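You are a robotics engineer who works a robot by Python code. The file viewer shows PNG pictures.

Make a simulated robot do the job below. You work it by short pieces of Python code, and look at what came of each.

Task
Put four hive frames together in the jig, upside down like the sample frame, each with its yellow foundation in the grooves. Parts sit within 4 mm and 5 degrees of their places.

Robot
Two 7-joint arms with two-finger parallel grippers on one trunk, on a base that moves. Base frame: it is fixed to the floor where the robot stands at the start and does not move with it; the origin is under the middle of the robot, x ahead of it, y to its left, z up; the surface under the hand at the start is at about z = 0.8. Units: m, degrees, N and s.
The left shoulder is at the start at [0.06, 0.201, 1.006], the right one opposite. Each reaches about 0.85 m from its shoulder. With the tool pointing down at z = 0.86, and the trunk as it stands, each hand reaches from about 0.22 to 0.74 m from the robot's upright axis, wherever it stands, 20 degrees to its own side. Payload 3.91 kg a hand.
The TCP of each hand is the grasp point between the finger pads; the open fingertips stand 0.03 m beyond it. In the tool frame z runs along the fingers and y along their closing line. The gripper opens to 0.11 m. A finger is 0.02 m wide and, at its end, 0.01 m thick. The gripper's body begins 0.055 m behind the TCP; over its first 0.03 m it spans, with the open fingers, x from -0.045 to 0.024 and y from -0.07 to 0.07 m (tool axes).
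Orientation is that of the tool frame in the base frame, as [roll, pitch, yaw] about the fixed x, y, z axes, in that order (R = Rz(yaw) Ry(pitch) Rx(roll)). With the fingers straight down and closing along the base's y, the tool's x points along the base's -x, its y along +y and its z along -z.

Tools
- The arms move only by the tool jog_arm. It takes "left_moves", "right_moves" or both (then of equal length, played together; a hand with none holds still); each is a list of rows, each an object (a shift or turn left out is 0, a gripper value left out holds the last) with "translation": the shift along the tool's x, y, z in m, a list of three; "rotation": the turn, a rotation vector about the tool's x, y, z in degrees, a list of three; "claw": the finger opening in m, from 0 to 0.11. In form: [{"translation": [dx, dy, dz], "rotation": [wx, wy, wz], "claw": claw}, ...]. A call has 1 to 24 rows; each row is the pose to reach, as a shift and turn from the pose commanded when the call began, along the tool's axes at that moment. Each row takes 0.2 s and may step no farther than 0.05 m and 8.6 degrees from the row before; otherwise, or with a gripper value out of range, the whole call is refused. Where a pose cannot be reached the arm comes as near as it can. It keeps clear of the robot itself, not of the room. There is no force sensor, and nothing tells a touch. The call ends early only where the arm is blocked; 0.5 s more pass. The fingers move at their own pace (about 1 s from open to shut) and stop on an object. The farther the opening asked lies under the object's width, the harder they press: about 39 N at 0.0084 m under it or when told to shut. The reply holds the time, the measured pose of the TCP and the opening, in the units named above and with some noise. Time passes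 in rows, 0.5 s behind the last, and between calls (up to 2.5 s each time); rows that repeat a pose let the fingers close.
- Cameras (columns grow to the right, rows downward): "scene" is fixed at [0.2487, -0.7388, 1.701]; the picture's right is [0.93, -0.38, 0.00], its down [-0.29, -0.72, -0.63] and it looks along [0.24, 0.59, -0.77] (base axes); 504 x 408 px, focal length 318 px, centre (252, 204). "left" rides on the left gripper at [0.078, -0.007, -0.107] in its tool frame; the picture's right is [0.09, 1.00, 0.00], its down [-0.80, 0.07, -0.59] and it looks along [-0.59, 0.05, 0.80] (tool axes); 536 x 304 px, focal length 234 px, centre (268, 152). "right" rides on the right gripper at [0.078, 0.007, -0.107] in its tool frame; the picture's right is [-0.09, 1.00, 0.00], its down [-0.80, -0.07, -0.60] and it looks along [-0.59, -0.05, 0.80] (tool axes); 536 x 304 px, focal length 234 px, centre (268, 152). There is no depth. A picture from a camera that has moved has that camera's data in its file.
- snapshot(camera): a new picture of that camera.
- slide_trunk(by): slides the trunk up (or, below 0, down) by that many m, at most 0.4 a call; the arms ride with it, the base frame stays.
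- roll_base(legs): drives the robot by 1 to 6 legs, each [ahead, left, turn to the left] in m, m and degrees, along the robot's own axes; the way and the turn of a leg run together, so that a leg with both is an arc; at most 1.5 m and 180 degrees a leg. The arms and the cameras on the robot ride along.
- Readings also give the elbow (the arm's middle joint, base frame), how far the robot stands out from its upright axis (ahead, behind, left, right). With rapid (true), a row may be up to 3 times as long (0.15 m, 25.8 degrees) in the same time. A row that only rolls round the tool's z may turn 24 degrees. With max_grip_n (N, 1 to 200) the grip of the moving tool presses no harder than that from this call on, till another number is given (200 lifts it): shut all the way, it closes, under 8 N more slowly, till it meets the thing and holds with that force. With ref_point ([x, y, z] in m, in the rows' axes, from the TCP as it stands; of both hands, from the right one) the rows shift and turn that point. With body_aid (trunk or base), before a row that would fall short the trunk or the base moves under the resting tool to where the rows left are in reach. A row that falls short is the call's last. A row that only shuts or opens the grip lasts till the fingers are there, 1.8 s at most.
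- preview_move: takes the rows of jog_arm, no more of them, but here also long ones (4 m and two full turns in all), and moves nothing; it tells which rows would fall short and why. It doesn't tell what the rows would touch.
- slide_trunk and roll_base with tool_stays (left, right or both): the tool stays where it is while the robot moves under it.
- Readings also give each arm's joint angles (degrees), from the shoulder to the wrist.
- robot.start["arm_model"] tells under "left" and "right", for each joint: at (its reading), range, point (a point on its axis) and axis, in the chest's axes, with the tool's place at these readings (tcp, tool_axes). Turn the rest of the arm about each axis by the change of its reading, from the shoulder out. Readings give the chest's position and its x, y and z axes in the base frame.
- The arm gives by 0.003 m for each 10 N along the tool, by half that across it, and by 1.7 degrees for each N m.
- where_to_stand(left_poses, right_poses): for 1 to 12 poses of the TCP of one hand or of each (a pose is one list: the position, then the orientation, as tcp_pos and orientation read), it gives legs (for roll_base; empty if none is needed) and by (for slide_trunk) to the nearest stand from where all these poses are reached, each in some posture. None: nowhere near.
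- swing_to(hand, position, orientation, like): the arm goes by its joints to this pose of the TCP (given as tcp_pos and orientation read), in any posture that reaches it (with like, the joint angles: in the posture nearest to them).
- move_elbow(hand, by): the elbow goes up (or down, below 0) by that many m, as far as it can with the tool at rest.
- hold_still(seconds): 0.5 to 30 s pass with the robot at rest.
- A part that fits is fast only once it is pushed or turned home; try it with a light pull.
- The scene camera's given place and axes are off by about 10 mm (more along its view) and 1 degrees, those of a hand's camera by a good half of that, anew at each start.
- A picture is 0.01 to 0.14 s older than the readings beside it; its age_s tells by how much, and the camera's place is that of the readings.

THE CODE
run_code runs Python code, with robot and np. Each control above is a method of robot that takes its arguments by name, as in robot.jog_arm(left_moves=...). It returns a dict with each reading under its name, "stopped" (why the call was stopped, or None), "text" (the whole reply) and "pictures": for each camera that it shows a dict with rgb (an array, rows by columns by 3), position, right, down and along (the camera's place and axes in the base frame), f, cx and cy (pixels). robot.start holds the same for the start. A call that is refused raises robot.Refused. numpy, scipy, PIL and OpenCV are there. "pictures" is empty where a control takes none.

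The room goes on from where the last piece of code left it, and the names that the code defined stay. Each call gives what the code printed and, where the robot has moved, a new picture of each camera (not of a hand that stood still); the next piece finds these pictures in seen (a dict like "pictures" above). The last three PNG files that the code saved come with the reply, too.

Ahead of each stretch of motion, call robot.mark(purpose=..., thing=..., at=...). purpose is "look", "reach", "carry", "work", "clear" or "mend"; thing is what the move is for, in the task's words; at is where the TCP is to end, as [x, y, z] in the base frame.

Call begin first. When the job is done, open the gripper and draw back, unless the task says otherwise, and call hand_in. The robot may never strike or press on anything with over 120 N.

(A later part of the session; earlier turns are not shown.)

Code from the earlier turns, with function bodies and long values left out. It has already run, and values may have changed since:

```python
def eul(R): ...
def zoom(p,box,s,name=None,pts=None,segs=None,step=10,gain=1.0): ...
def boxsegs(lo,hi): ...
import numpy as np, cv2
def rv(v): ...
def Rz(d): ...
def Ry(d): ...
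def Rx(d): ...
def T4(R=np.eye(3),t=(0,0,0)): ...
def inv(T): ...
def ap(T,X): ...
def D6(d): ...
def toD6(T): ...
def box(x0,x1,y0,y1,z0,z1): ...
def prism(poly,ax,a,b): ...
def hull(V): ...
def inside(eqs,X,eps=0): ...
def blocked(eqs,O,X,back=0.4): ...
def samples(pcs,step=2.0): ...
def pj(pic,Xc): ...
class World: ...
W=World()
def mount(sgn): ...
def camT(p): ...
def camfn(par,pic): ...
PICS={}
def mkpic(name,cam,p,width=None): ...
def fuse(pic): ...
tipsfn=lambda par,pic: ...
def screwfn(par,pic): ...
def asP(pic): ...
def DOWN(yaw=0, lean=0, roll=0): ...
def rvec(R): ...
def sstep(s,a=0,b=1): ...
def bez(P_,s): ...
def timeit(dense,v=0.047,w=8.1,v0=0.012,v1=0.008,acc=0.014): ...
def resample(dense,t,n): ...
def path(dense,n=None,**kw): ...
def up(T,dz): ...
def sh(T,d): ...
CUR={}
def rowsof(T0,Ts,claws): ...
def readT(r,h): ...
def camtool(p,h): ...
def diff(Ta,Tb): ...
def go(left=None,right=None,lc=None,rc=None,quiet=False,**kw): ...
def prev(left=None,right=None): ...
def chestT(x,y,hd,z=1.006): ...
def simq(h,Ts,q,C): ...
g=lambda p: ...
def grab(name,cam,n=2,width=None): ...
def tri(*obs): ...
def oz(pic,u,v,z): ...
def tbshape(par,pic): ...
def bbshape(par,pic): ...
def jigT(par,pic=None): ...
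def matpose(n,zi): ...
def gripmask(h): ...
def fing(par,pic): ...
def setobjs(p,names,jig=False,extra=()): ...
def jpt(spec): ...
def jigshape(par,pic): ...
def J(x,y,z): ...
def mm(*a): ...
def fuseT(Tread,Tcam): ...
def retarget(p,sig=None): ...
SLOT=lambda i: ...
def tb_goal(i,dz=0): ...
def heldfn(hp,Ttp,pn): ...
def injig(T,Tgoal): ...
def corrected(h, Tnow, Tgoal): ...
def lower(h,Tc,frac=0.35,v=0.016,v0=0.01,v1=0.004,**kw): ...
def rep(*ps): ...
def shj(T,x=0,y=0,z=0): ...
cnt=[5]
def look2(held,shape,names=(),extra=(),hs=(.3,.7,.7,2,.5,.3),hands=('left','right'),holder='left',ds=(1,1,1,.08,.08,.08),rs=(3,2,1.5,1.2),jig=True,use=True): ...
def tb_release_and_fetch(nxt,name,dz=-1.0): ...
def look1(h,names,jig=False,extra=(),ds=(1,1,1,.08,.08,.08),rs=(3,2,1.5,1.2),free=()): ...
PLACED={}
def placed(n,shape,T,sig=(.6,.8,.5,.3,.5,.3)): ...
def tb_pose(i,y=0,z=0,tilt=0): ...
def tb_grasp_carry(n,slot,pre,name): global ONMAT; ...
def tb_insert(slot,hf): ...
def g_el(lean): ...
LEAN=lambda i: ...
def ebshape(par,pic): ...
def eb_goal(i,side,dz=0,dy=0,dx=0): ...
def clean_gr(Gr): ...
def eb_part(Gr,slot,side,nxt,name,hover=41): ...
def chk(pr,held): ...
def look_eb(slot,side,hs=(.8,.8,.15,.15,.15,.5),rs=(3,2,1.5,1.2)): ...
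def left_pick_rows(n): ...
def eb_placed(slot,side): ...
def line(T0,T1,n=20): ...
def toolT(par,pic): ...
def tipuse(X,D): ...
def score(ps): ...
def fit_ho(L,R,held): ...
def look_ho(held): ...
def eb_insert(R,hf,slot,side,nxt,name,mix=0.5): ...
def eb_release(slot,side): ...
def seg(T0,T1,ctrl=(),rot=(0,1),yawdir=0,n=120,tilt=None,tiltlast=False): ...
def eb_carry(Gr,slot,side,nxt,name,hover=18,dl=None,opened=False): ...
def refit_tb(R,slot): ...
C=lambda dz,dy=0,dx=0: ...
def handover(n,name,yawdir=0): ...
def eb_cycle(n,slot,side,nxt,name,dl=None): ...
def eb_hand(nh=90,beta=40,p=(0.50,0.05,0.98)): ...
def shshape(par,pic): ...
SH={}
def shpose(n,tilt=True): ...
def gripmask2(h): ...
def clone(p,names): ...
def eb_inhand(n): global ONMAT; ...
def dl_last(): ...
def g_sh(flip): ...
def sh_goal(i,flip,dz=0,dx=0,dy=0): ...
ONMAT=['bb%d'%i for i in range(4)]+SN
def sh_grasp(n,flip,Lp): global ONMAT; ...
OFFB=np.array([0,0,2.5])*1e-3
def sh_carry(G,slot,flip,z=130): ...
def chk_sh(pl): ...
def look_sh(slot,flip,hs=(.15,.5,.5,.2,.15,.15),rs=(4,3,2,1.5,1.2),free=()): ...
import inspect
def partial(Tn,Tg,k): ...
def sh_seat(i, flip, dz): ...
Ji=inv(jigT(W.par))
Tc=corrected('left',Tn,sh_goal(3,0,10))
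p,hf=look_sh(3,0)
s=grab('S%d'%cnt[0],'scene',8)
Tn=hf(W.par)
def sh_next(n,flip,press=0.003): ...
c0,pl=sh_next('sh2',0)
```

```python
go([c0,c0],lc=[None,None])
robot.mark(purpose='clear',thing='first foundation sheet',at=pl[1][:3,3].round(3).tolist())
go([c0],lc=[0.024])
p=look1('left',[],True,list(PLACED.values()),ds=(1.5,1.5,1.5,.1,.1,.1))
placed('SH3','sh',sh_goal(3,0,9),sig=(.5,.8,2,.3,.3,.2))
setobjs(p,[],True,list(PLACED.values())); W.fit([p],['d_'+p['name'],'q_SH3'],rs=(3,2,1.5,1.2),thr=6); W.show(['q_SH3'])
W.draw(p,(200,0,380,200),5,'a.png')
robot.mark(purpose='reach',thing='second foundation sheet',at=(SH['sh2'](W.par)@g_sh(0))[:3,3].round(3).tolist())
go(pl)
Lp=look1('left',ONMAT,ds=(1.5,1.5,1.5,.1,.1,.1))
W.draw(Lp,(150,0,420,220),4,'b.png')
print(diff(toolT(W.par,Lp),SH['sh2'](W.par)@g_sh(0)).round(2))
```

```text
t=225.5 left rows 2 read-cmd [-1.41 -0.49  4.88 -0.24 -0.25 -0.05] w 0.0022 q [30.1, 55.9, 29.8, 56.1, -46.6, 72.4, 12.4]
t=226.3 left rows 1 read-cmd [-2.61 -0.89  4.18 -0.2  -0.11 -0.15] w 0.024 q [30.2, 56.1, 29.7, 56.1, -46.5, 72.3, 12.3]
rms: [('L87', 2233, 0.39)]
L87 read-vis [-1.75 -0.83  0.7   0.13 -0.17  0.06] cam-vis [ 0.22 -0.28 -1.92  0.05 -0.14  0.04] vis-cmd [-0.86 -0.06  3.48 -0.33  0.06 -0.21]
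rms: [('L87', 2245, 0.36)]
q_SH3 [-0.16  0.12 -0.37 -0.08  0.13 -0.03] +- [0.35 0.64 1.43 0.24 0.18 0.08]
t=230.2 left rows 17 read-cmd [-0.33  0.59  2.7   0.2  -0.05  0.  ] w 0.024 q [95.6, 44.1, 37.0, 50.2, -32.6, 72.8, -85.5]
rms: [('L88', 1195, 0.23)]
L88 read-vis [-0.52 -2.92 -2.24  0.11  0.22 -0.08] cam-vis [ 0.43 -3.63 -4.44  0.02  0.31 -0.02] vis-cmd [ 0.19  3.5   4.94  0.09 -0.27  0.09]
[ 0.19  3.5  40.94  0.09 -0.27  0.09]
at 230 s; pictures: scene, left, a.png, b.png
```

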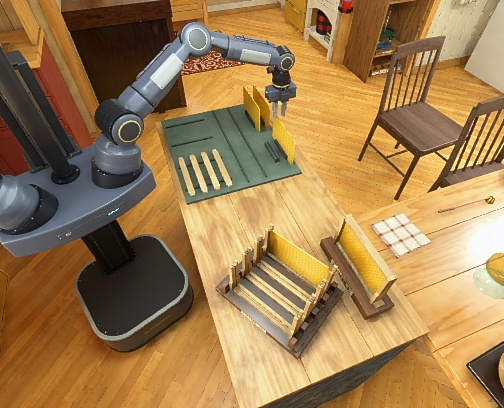

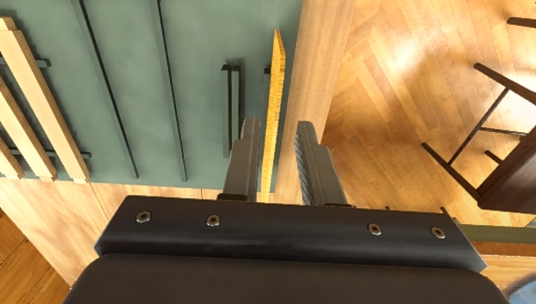

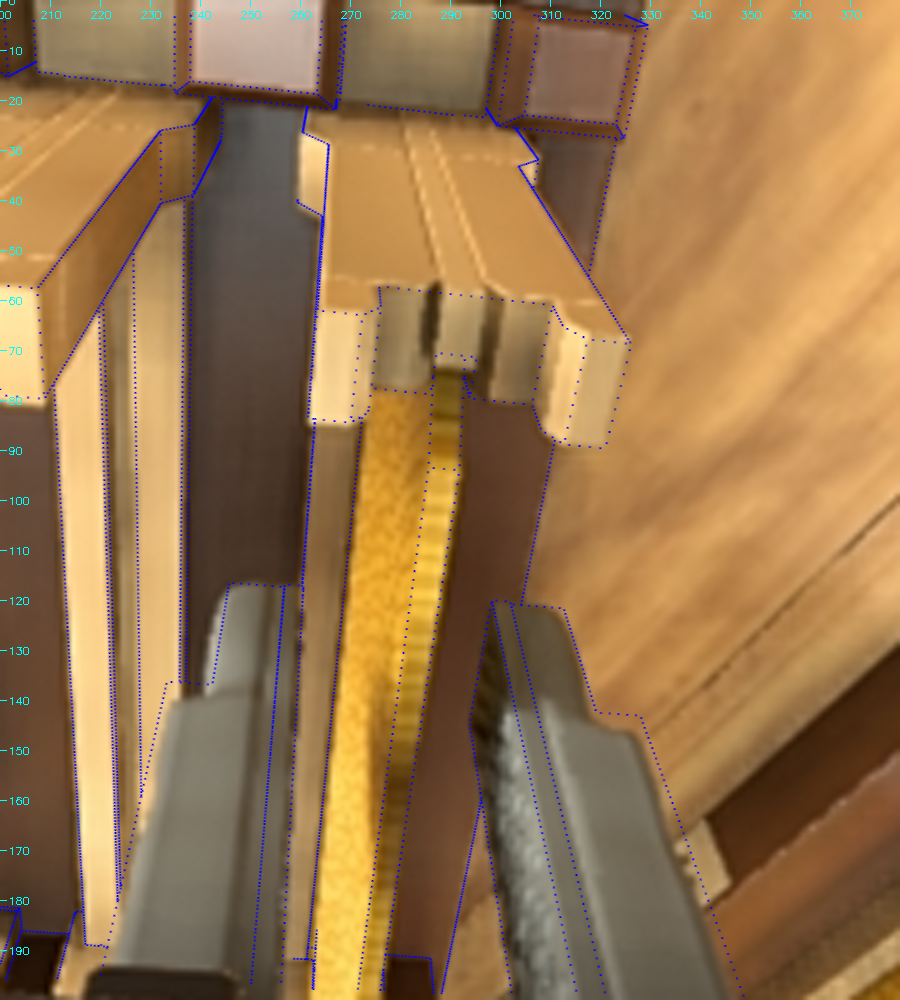

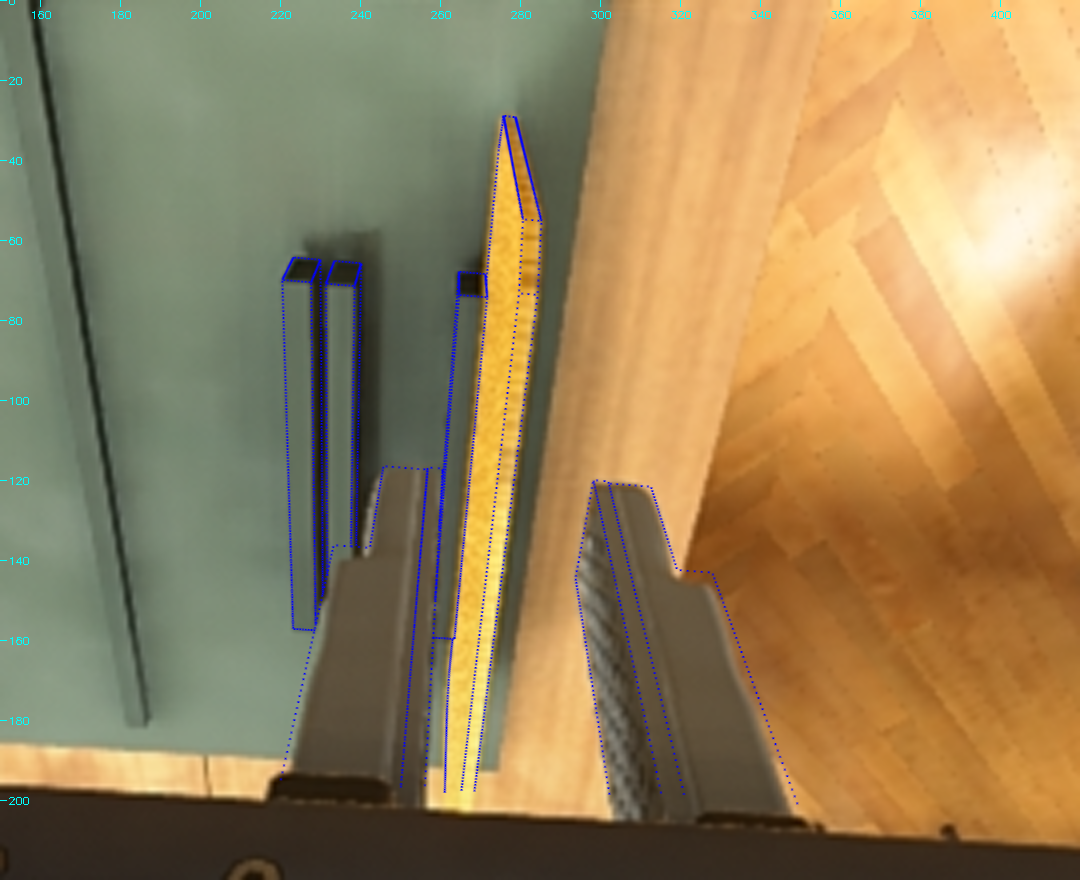

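```python
G=sh_grasp('sh2',0,Lp)
OFFB=np.array([-0.0002,-0.0003,0.003])
pl=sh_carry(G,2,0,z=128); chk_sh(pl); prev(pl)
```

```text
t=232.1 left rows 6 read-cmd [-0.22  0.6   1.13 -0.19  0.1   0.09] w 0.0021 q [94.8, 47.6, 35.6, 51.2, -33.2, 68.6, -84.8]
rms: [('L89', 759, 0.21)]
g_sh2 [ 0.05  1.49  1.92  0.24  0.08 -0.11] +- [0.1  0.17 0.41 0.08 0.05 0.14]
L89 read-vis [-0.94 -1.8  -1.95 -0.07  0.13  0.  ] cam-vis [-0.69 -3.22 -3.08 -0.1   0.1  -0.04] vis-cmd [ 0.73  2.4   3.08 -0.12 -0.04  0.09]
moved on mat [-0.18  0.38  0.03  0.03  0.31 -0.11]
[[0.765, 0.082, 0.823], [0.773, 0.286, 0.823]] [[466.0, 285.0, 2.0], [566.0, 463.0, 2.0]]
[[0.764, 0.082, 0.846], [0.772, 0.286, 0.847]] [[465.0, 285.0, 25.0], [565.0, 463.0, 25.0]]
[[0.754, 0.072, 0.874], [0.761, 0.276, 0.874]] [[451.0, 281.0, 52.0], [551.0, 459.0, 53.0]]
[[0.739, 0.048, 0.9], [0.744, 0.252, 0.9]] [[427.0, 267.0, 78.0], [525.0, 446.0, 79.0]]
[[0.722, 0.014, 0.923], [0.722, 0.218, 0.924]] [[397.0, 244.0, 102.0], [490.0, 426.0, 102.0]]
[[0.706, -0.024, 0.942], [0.698, 0.18, 0.943]] [[365.0, 217.0, 121.0], [451.0, 402.0, 121.0]]
[[0.689, -0.064, 0.958], [0.674, 0.14, 0.958]] [[332.0, 189.0, 136.0], [411.0, 377.0, 137.0]]
[[0.673, -0.105, 0.97], [0.651, 0.098, 0.971]] [[300.0, 160.0, 149.0], [371.0, 351.0, 149.0]]
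[[0.658, -0.146, 0.98], [0.627, 0.056, 0.981]] [[267.0, 131.0, 159.0], [331.0, 324.0, 160.0]]
[[0.642, -0.187, 0.989], [0.604, 0.013, 0.989]] [[234.0, 101.0, 167.0], [291.0, 297.0, 168.0]]
[[0.627, -0.229, 0.995], [0.581, -0.03, 0.995]] [[202.0, 71.0, 173.0], [251.0, 269.0, 174.0]]
[[0.613, -0.271, 0.999], [0.558, -0.074, 0.999]] [[170.0, 40.0, 178.0], [210.0, 240.0, 178.0]]
[[0.598, -0.312, 1.001], [0.535, -0.118, 1.001]] [[138.0, 9.0, 180.0], [170.0, 211.0, 180.0]]
[[0.584, -0.354, 1.001], [0.513, -0.163, 1.001]] [[107.0, -21.0, 180.0], [130.0, 181.0, 180.0]]
[[0.572, -0.393, 0.998], [0.492, -0.205, 0.998]] [[78.0, -50.0, 177.0], [93.0, 153.0, 177.0]]
[[0.561, -0.425, 0.992], [0.476, -0.24, 0.992]] [[54.0, -74.0, 171.0], [62.0, 129.0, 171.0]]
[[0.554, -0.45, 0.984], [0.463, -0.267, 0.984]] [[36.0, -93.0, 162.0], [38.0, 111.0, 162.0]]
[[0.549, -0.462, 0.968], [0.457, -0.28, 0.968]] [[26.0, -102.0, 147.0], [27.0, 102.0, 147.0]]
[[0.549, -0.462, 0.953], [0.457, -0.28, 0.953]] [[26.0, -102.0, 132.0], [27.0, 102.0, 132.0]]
[[0.549, -0.462, 0.946], [0.457, -0.28, 0.946]] [[26.0, -102.0, 125.0], [27.0, 102.0, 125.0]]
every row is in reach
at 232 s; pictures: scene, left, a.png
```

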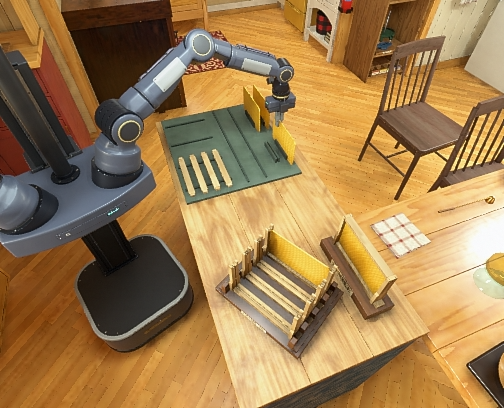

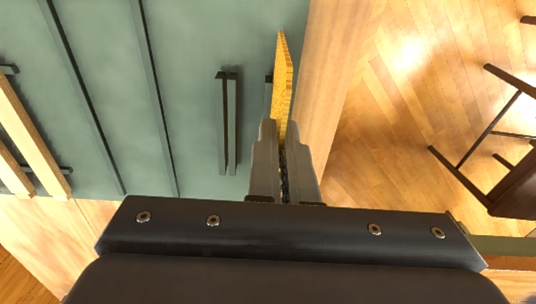

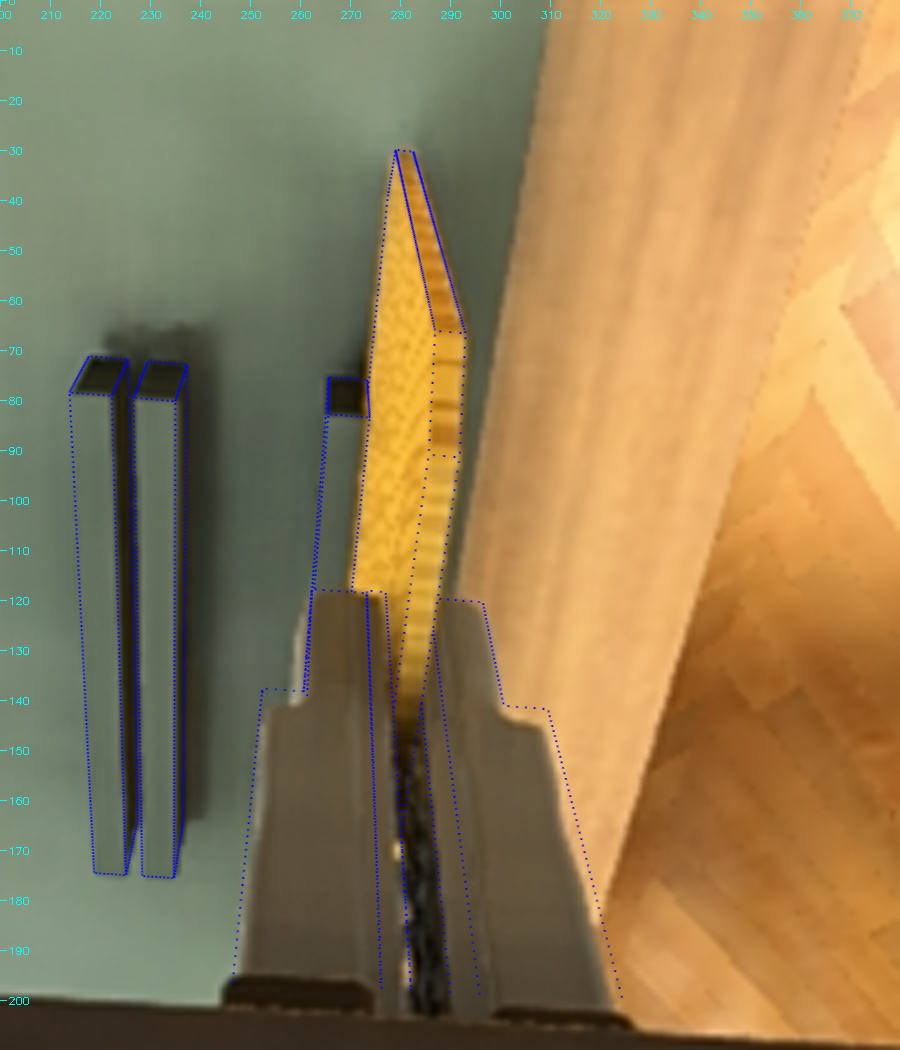

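```python
pl=sh_carry(G,2,0,z=129)
robot.mark(purpose='carry',thing='second foundation sheet',at=(sh_goal(2,0,9)@G)[:3,3].round(3).tolist())
go(pl)
p,hf=look_sh(2,0)
W.draw(p,(245,0,325,100),10,'a.png')
s=grab('S%d'%cnt[0],'scene',8); setobjs(s,[],True,[('sh',hf,True)]+list(PLACED.values()))
W.draw(s,(290,240,350,310),12,'b.png')
```

```text
t=236.4 left rows 20 read-cmd [-1.61 -0.65  3.39 -0.18  0.   -0.31] w 0.0021 q [22.4, 49.8, 35.4, 50.4, -46.6, 87.1, 15.4]
rms: [('L90', 2185, 0.38)]
h_90 [-0.07  0.01 -0.09  0.19  0.11 -0.04] +- [0.08 0.17 0.45 0.16 0.05 0.1 ]
L90 read-vis [-0.66 -0.68 -1.73  0.06 -0.11  0.12] cam-vis [ 0.81 -0.55 -3.38 -0.02 -0.38  0.08] vis-cmd [-0.95  0.03  5.12 -0.24  0.12 -0.43]
sheet vs goal [ -1.73   0.66 131.     0.03   0.33  -0.47] corners [[-2.6, 0.7, 131.0], [-0.9, 0.6, 131.0]]
at 236 s; pictures: scene, left, a.png, b.png
```

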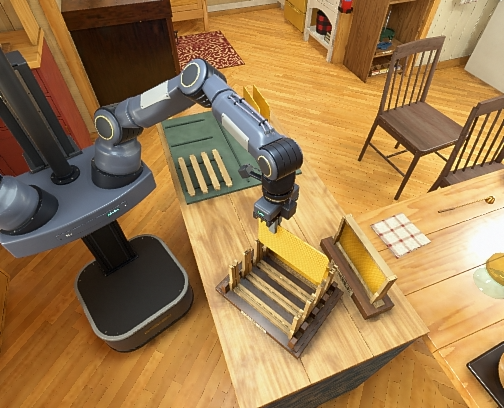

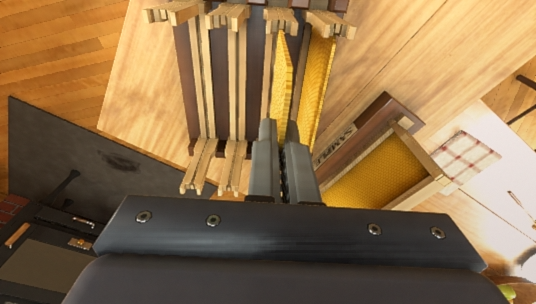

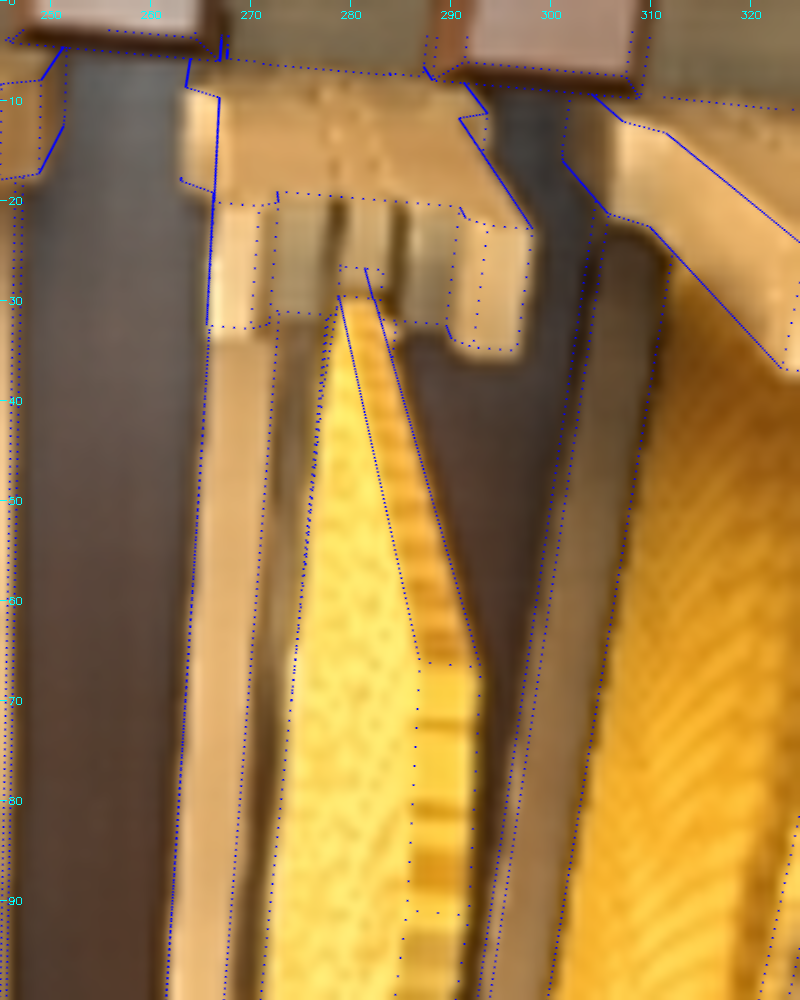

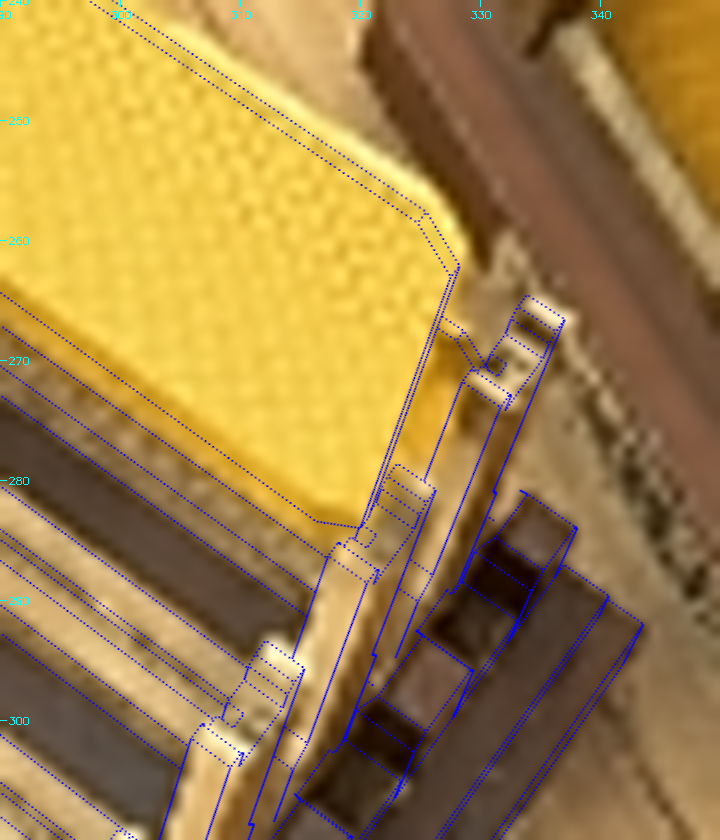

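```python
from scipy.ndimage import map_coordinates
print([k for k in PICS if k[0]=='S'][-6:], [m for m in dir(W) if not m.startswith('_')])
import types
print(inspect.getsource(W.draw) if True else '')
```

```text
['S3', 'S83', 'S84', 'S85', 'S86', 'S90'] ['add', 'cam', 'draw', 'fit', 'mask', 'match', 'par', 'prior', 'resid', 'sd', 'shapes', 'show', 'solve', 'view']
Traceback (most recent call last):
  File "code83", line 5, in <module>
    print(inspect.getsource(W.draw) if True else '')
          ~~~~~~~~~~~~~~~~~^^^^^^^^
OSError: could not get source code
at 236 s; pictures: none, as the robot has not moved
```

```python
def scene_off(s,Tn,free=(1,0,0,0,0,1),tag=None):
    nm='o_'+s['name']; W.add(nm,np.zeros(6),[4 if free[0] else .01,.01,3 if free[2] else .01,.01,1.5 if free[4] else .01,1.5 if free[5] else .01])
    f=lambda par,pic=None:Tn@D6(par[nm])
    setobjs(s,[],True,[('sh',f,True)]+[(a,b,False) for k,(a,b,c) in PLACED.items() if k!=tag])
    W.fit([s],[nm],rs=(2.5,2,1.5,1.2),thr=6,show=False); W.show([nm]); 
    Ji=inv(jigT(W.par)); c=np.array([mm(0,-102.5,0),mm(0,102.5,0),mm(0,-102.5,124)])
    print(s['name'],((ap(Ji@f(W.par),c)-ap(Ji@Tn,c))*1e3).round(1).tolist())
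    return f
for k in (84,85,86):
    o=[x for x in PICS['L%d'%k]['objs'] if x[0]=='sh'][0]
    G_=None
    print(k,o[1].__code__.co_freevars)
    Tk=o[1](W.par)
    scene_off(PICS['S%d'%k],Tk,tag='SH3')
f=scene_off(PICS['S90'],hf(W.par))
W.draw(PICS['S90'],(250,200,350,310),9,'a.png')
```

```text
84 ('P0', 'held', 'k', 'p')
o_S84 [ 2.04 -0.   -0.    0.    0.    0.06] +- [0.32 0.01 0.01 0.01 0.01 0.28]
S84 [[2.1, 0.0, 0.0], [1.9, 0.0, 0.0], [2.1, 0.0, 0.0]]
85 ('P0', 'held', 'k', 'p')
o_S85 [ 1.64 -0.   -0.    0.    0.   -0.04] +- [0.32 0.01 0.01 0.01 0.01 0.28]
S85 [[1.6, 0.0, 0.0], [1.7, 0.0, 0.0], [1.6, 0.0, 0.0]]
86 ('P0', 'held', 'k', 'p')
o_S86 [-0. -0. -0.  0.  0. -0.] +- [4.   0.01 0.01 0.01 0.01 1.5 ]
S86 [[-0.0, -0.0, -0.0], [0.0, -0.0, 0.0], [-0.0, -0.0, -0.0]]
o_S90 [ 2.95  0.    0.   -0.   -0.    0.57] +- [0.3  0.01 0.01 0.01 0.01 0.26]
S90 [[4.0, -0.0, -0.0], [1.9, -0.0, -0.0], [4.0, -0.0, -0.0]]
at 236 s; pictures: a.png
```

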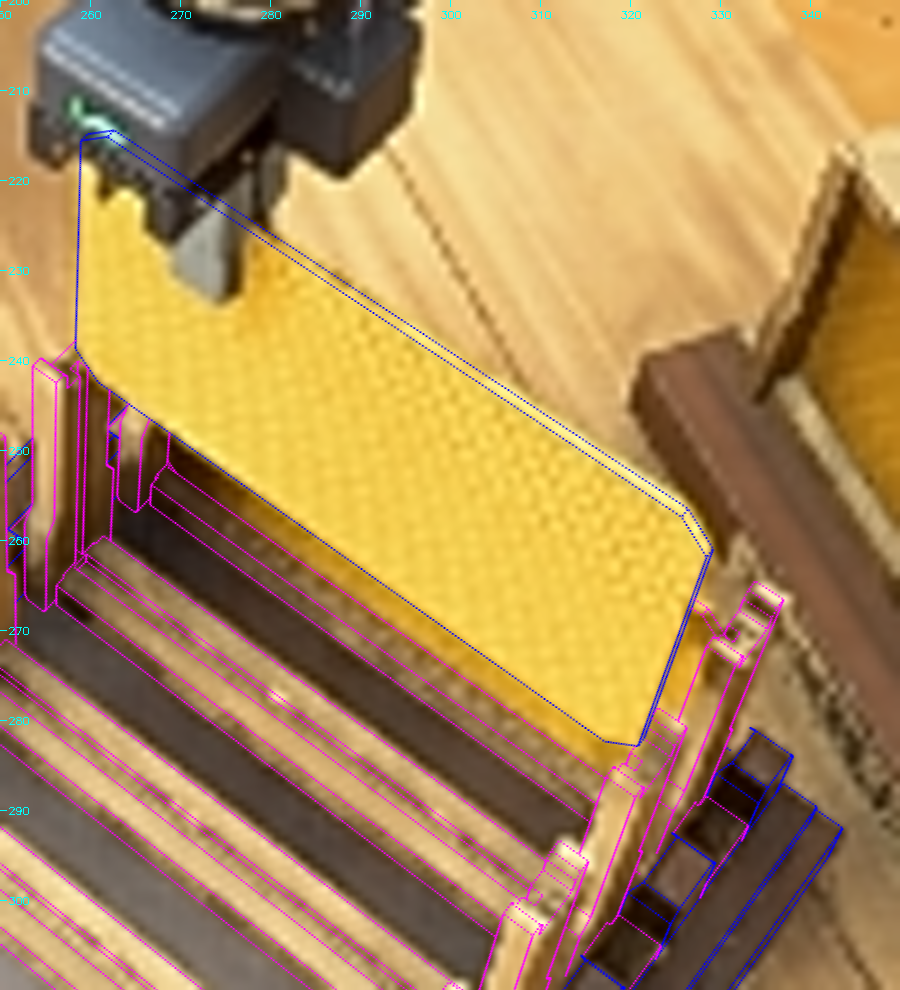

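```python
def sh_adjust(Tn,slot,flip,k,z):
    zn=injig(Tn,sh_goal(slot,flip))[2]; Tp=partial(Tn,sh_goal(slot,flip,zn),k); return up(corrected('left',Tn,Tp),(z-zn)*1e-3)
def sh_look(slot,flip,box=(280,230,350,320)):
    global p,hf,s
    p,hf=look_sh(slot,flip); W.draw(p,(245,0,325,100),10,'a.png')
    s=grab('S%d'%cnt[0],'scene',8); scene_off(s,hf(W.par)); setobjs(s,[],True,[('sh',hf,True)]+list(PLACED.values())); W.draw(s,box,10,'b.png')
Tc=sh_adjust(hf(W.par),2,0,0.6,125.5)
pl=lower('left',Tc,frac=0.6,v=0.004,v0=0.003,v1=0.002); go(pl)
sh_look(2,0)
```

```text
t=237.2 left rows 2 read-cmd [-0.89  0.39  3.3  -0.3   0.27 -0.19] w 0.0021 q [22.6, 50.3, 35.1, 50.5, -46.6, 86.6, 15.8]
rms: [('L91', 2134, 0.34)]
h_91 [-0.   -0.11 -0.1   0.02 -0.07  0.04] +- [0.1  0.19 0.46 0.18 0.09 0.12]
L91 read-vis [-0.46  1.07 -0.69 -0.12 -0.08  0.05] cam-vis [ 0.19 -0.81 -3.12 -0.05 -0.23 -0.  ] vis-cmd [-0.43 -0.68  3.99 -0.18  0.35 -0.24]
sheet vs goal [ -0.25  -0.7  124.38  -0.     0.13   0.08] corners [[-0.1, -0.7, 124.4], [-0.4, -0.7, 124.4]]
o_S91 [ 1.03  0.    0.    0.   -0.    0.  ] +- [0.65 0.01 0.01 0.01 0.01 0.37]
S91 [[1.0, -0.0, -0.0], [1.0, -0.0, -0.0], [1.0, -0.0, -0.0]]
at 237 s; pictures: scene, left, a.png, b.png
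```

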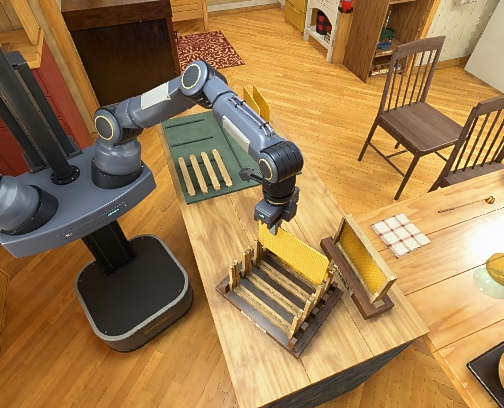

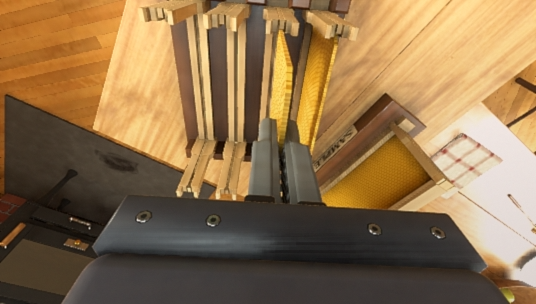

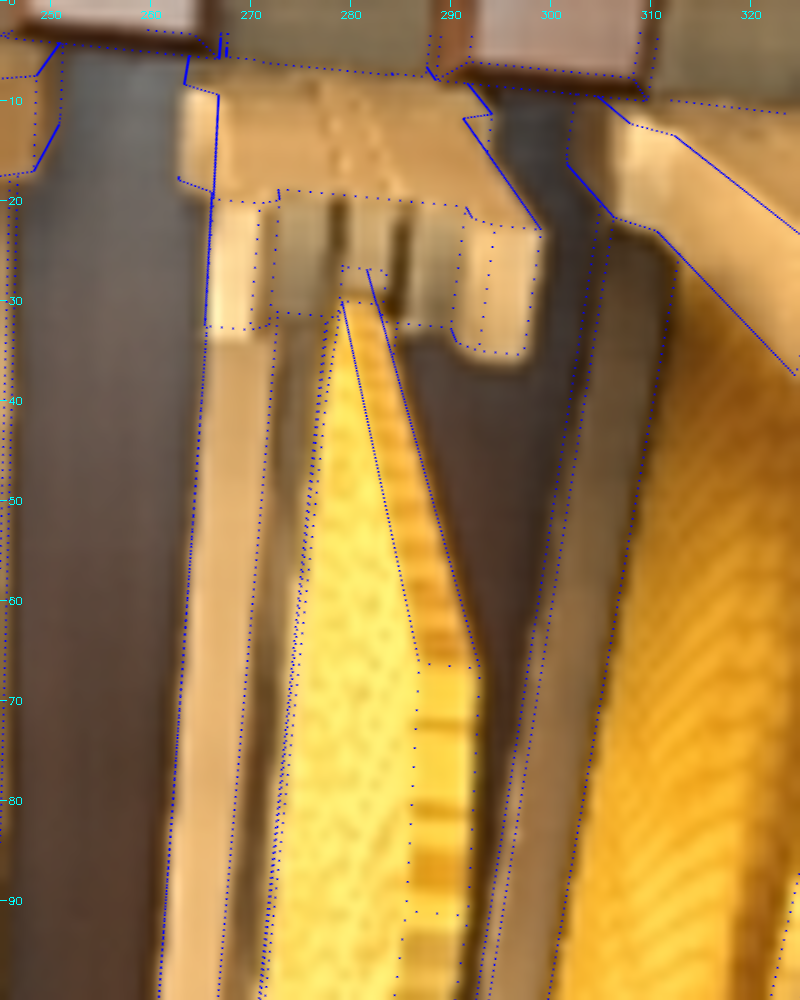

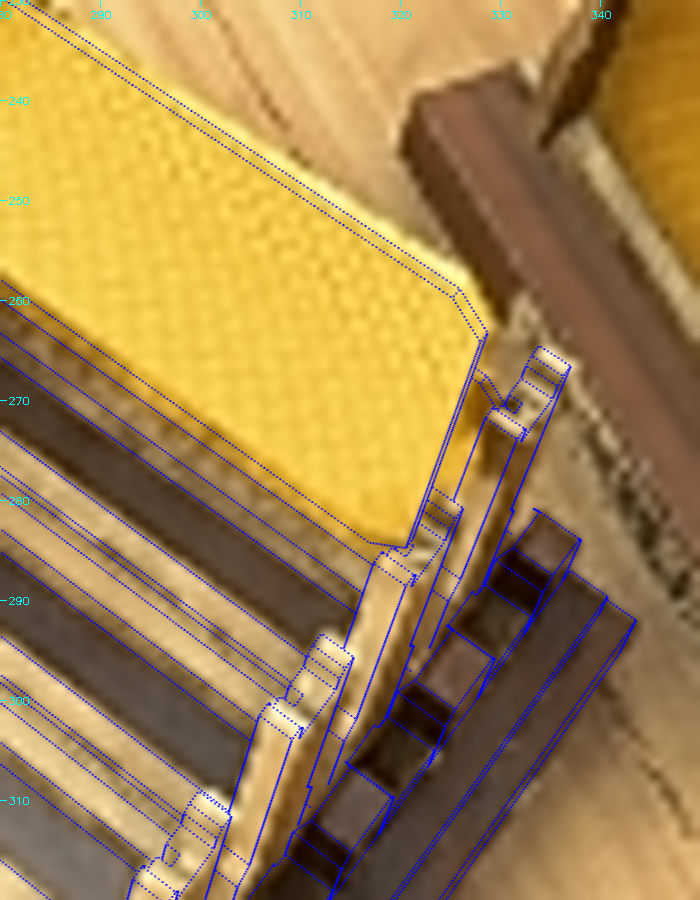

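```python
Tc=sh_adjust(hf(W.par),2,0,0.5,124.4)
go([up(Tc,-d*1e-3) for d in (2,5,8.5,12.5)])
sh_look(2,0)
```

```text
t=238.4 left rows 4 read-cmd [-0.75 -0.83  2.78 -0.33  0.33 -0.15] w 0.0021 q [23.2, 50.7, 34.7, 51.9, -46.6, 84.8, 16.2]
rms: [('L92', 2244, 0.37)]
h_92 [-0.11  0.05 -0.1   0.16  0.13 -0.08] +- [0.08 0.18 0.45 0.16 0.07 0.1 ]
L92 read-vis [-0.82 -0.49 -1.03 -0.11 -0.08  0.08] cam-vis [ 1.78 -0.87 -1.3  -0.03 -0.2   0.12] vis-cmd [ 0.07 -0.34  3.8  -0.22  0.41 -0.23]
sheet vs goal [ -0.25   0.16 111.59   0.14   0.33  -0.06] corners [[-0.4, 0.2, 111.3], [-0.1, 0.2, 111.8]]
o_S92 [ 2.54  0.    0.   -0.   -0.    0.44] +- [0.5  0.01 0.01 0.01 0.01 0.39]
S92 [[3.3, -0.0, -0.0], [1.7, -0.0, -0.0], [3.3, -0.0, -0.0]]
at 238 s; pictures: scene, left, a.png, b.png
```

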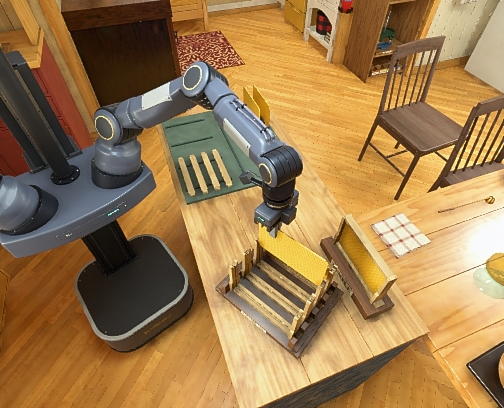

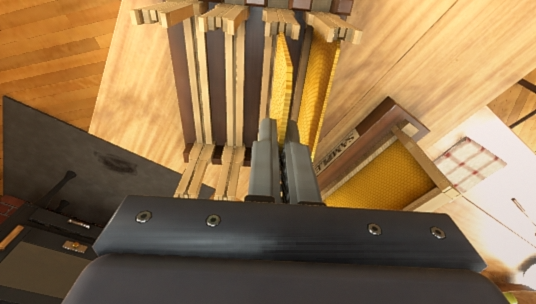

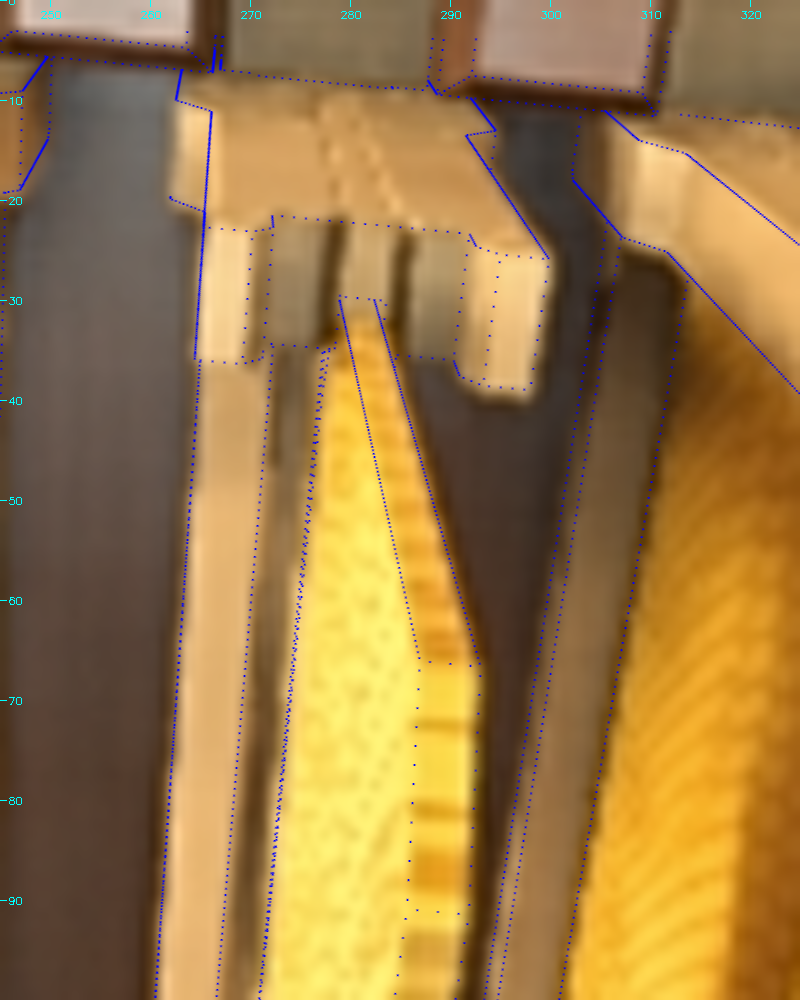

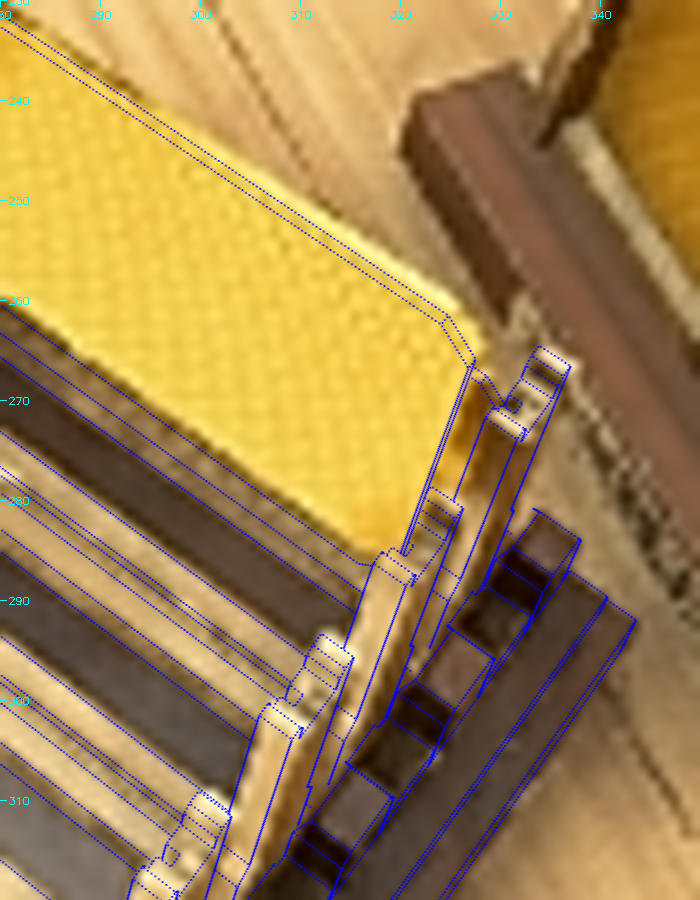

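```python
def sh_slide(slot,flip,z=7.0):
    Tc=corrected('left',hf(W.par),sh_goal(slot,flip,z))
    pl=lower('left',up(Tc,0.003),frac=0.5,v=0.016,v0=0.006,v1=0.004)
    go(pl+[Tc])
sh_slide(2,0)
p,hf=look_sh(2,0); W.draw(p,(200,0,380,200),5,'a.png')
s=grab('S%d'%cnt[0],'scene',8); setobjs(s,[],True,[('sh',hf,True)]+list(PLACED.values()))
W.draw(s,(240,210,350,320),8,'b.png')
def sh_next(n,flip):
    c=CUR['left']; c1=up(c,0.045)
    Tp=sh(up(SH[n](W.par)@g_sh(flip),0.036),-np.array([0,0.002,0.003])); a=c1[:3,3]; b=Tp[:3,3]
    d=line(c,c1)+seg(c1,Tp,[a+[0,0,0.05],b+[-0.0,0,0.09]],rot=(0.1,0.85),yawdir=1 if flip else 0)[1:]
    return path(d,w=8.5,v=0.049,v0=0.012,v1=0.008,acc=0.012)
pl=sh_next('sh1',1)
for T in pl: print(T[:3,3].round(3),round(np.degrees(np.arctan2(T[1,0],T[0,0])),1))
prev(pl[:24])
```

```text
t=240.5 left rows 9 read-cmd [-0.63 -1.33  3.99 -0.44  0.19 -0.11] w 0.0021 q [26.5, 57.3, 32.0, 57.9, -49.6, 72.5, 18.9]
rms: [('L93', 2045, 0.43)]
h_93 [ 0.01  0.61 -0.2  -0.06  0.01  0.06] +- [0.09 0.27 0.44 0.2  0.15 0.12]
L93 read-vis [-1.11 -0.7  -0.6   0.07 -0.21  0.18] cam-vis [ 0.6  -1.58 -0.84  0.01 -0.07  0.01] vis-cmd [ 0.48 -0.63  4.6  -0.5   0.4  -0.28]
sheet vs goal [ 0.4  -0.89  8.14 -0.48  0.01  0.08] corners [[0.5, -0.9, 9.0], [0.3, -0.9, 7.3]]
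[ 0.479 -0.323  0.97 ] 117.2
[ 0.479 -0.323  0.999] 117.2
[ 0.49  -0.291  1.014] 120.5
[ 0.502 -0.258  1.021] 129.0
[ 0.514 -0.224  1.025] 137.5
[ 0.526 -0.19   1.029] 146.0
[ 0.539 -0.155  1.032] 154.5
[ 0.551 -0.121  1.034] 163.0
[ 0.563 -0.086  1.035] 171.5
[ 0.576 -0.05   1.036] 180.0
[ 0.588 -0.015  1.037] -171.5
[0.601 0.021 1.037] -163.0
[0.614 0.057 1.037] -154.5
[0.626 0.093 1.036] -146.0
[0.639 0.129 1.034] -137.5
[0.652 0.166 1.032] -129.0
[0.666 0.204 1.029] -120.5
[0.679 0.242 1.025] -112.0
[0.693 0.281 1.02 ] -103.5
[0.707 0.322 1.011] -95.2
[0.719 0.355 0.999] -92.0
[0.727 0.376 0.985] -92.0
[0.729 0.381 0.973] -92.0
every row is in reach
at 241 s; pictures: scene, left, a.png, b.png
```

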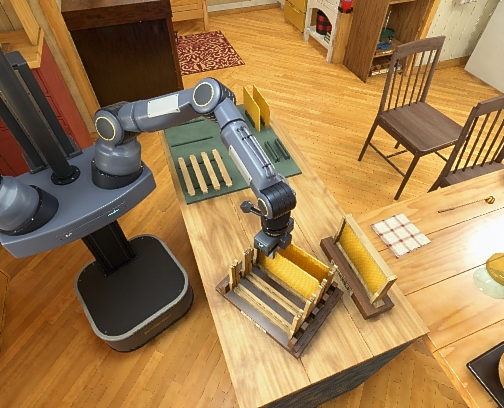

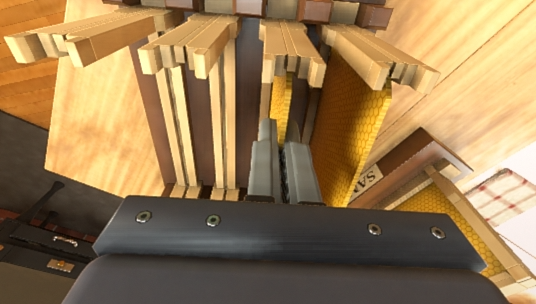

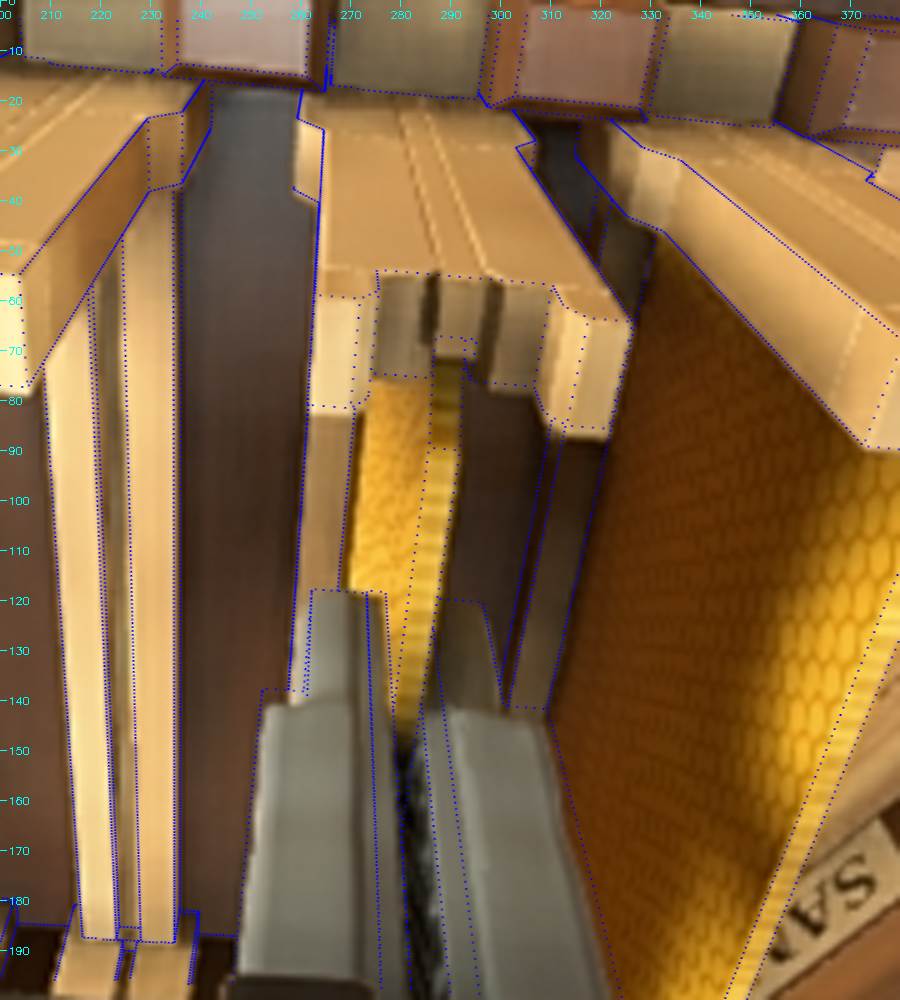

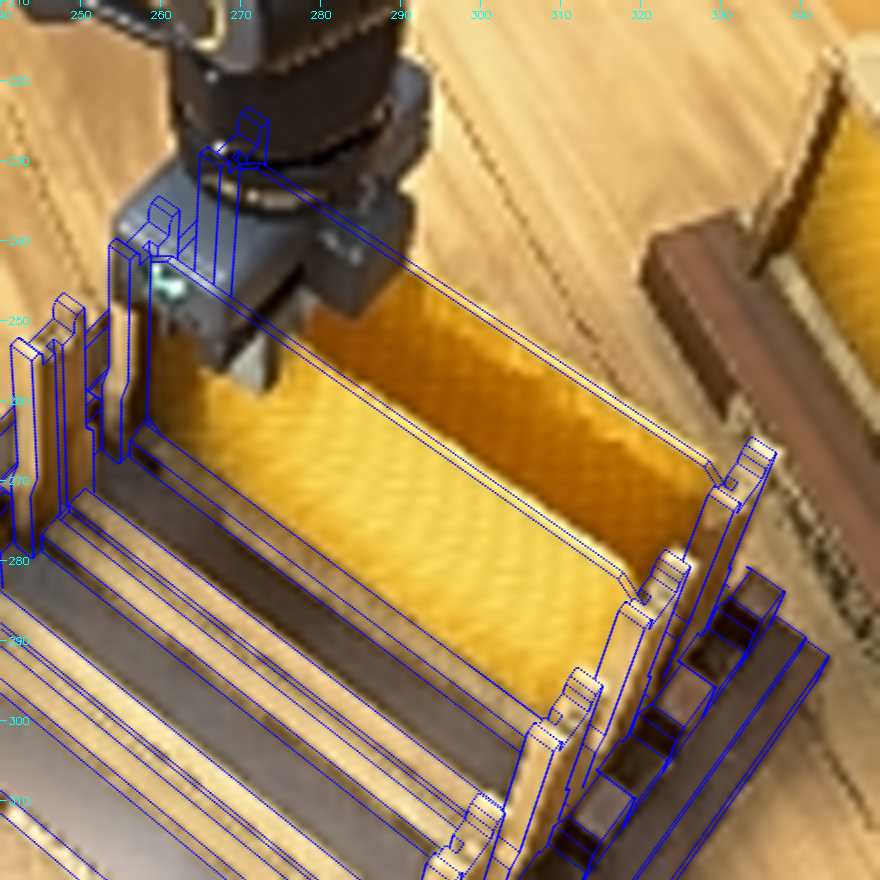

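```python
def sh_release(slot,flip,pl):
    robot.mark(purpose='clear',thing='foundation sheet',at=pl[1][:3,3].round(3).tolist())
    go([CUR['left']],lc=[0.024])
    placed('SH%d'%slot,'sh',sh_goal(slot,flip,8.7),sig=(.5,.8,2,.3,.3,.2))
    p=look1('left',[],True,list(PLACED.values()),ds=(1.5,1.5,1.5,.1,.1,.1),free=['q_SH%d'%slot]); W.show(['q_SH%d'%slot])
    W.draw(p,(200,0,380,200),5,'a.png')
sh_release(2,0,pl)
robot.mark(purpose='reach',thing='third foundation sheet',at=(SH['sh1'](W.par)@g_sh(1))[:3,3].round(3).tolist())
go(pl)
Lp=look1('left',ONMAT,ds=(1.5,1.5,1.5,.1,.1,.1))
W.draw(Lp,(150,0,420,220),4,'b.png')
print(diff(toolT(W.par,Lp),SH['sh1'](W.par)@g_sh(1)).round(2))
```

```text
t=241.3 left rows 1 read-cmd [-0.43 -0.83  3.29  0.01  0.2  -0.21] w 0.0238 q [27.0, 58.3, 33.6, 57.5, -51.4, 73.3, 19.6]
rms: [('L94', 1938, 0.41)]
L94 read-vis [-0.75  0.17  0.08  0.05 -0.05  0.04] cam-vis [ 0.67 -0.24 -1.36 -0.01 -0.21  0.03] vis-cmd [ 0.32 -1.    3.22 -0.04  0.25 -0.25]
q_SH2 [ 0.33 -0.46  0.58  0.08  0.29  0.22] +- [0.4  0.63 1.4  0.23 0.19 0.09]
t=246.5 left rows 23 read-cmd [-1.13  0.83 -0.21  0.    0.12 -0.17] w 0.0238 q [98.3, 39.8, 5.4, 52.5, -2.0, 67.7, 67.2]
rms: [('L95', 804, 0.26)]
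L95 read-vis [-0.02 -0.52 -2.33 -0.1   0.1  -0.22] cam-vis [ 0.58 -0.24 -4.93  0.04  0.12 -0.17] vis-cmd [-1.12  1.34  2.12  0.11  0.02  0.05]
[-1.12 -0.66 35.12  0.11  0.02  0.05]
at 247 s; pictures: scene, left, a.png, b.png
```

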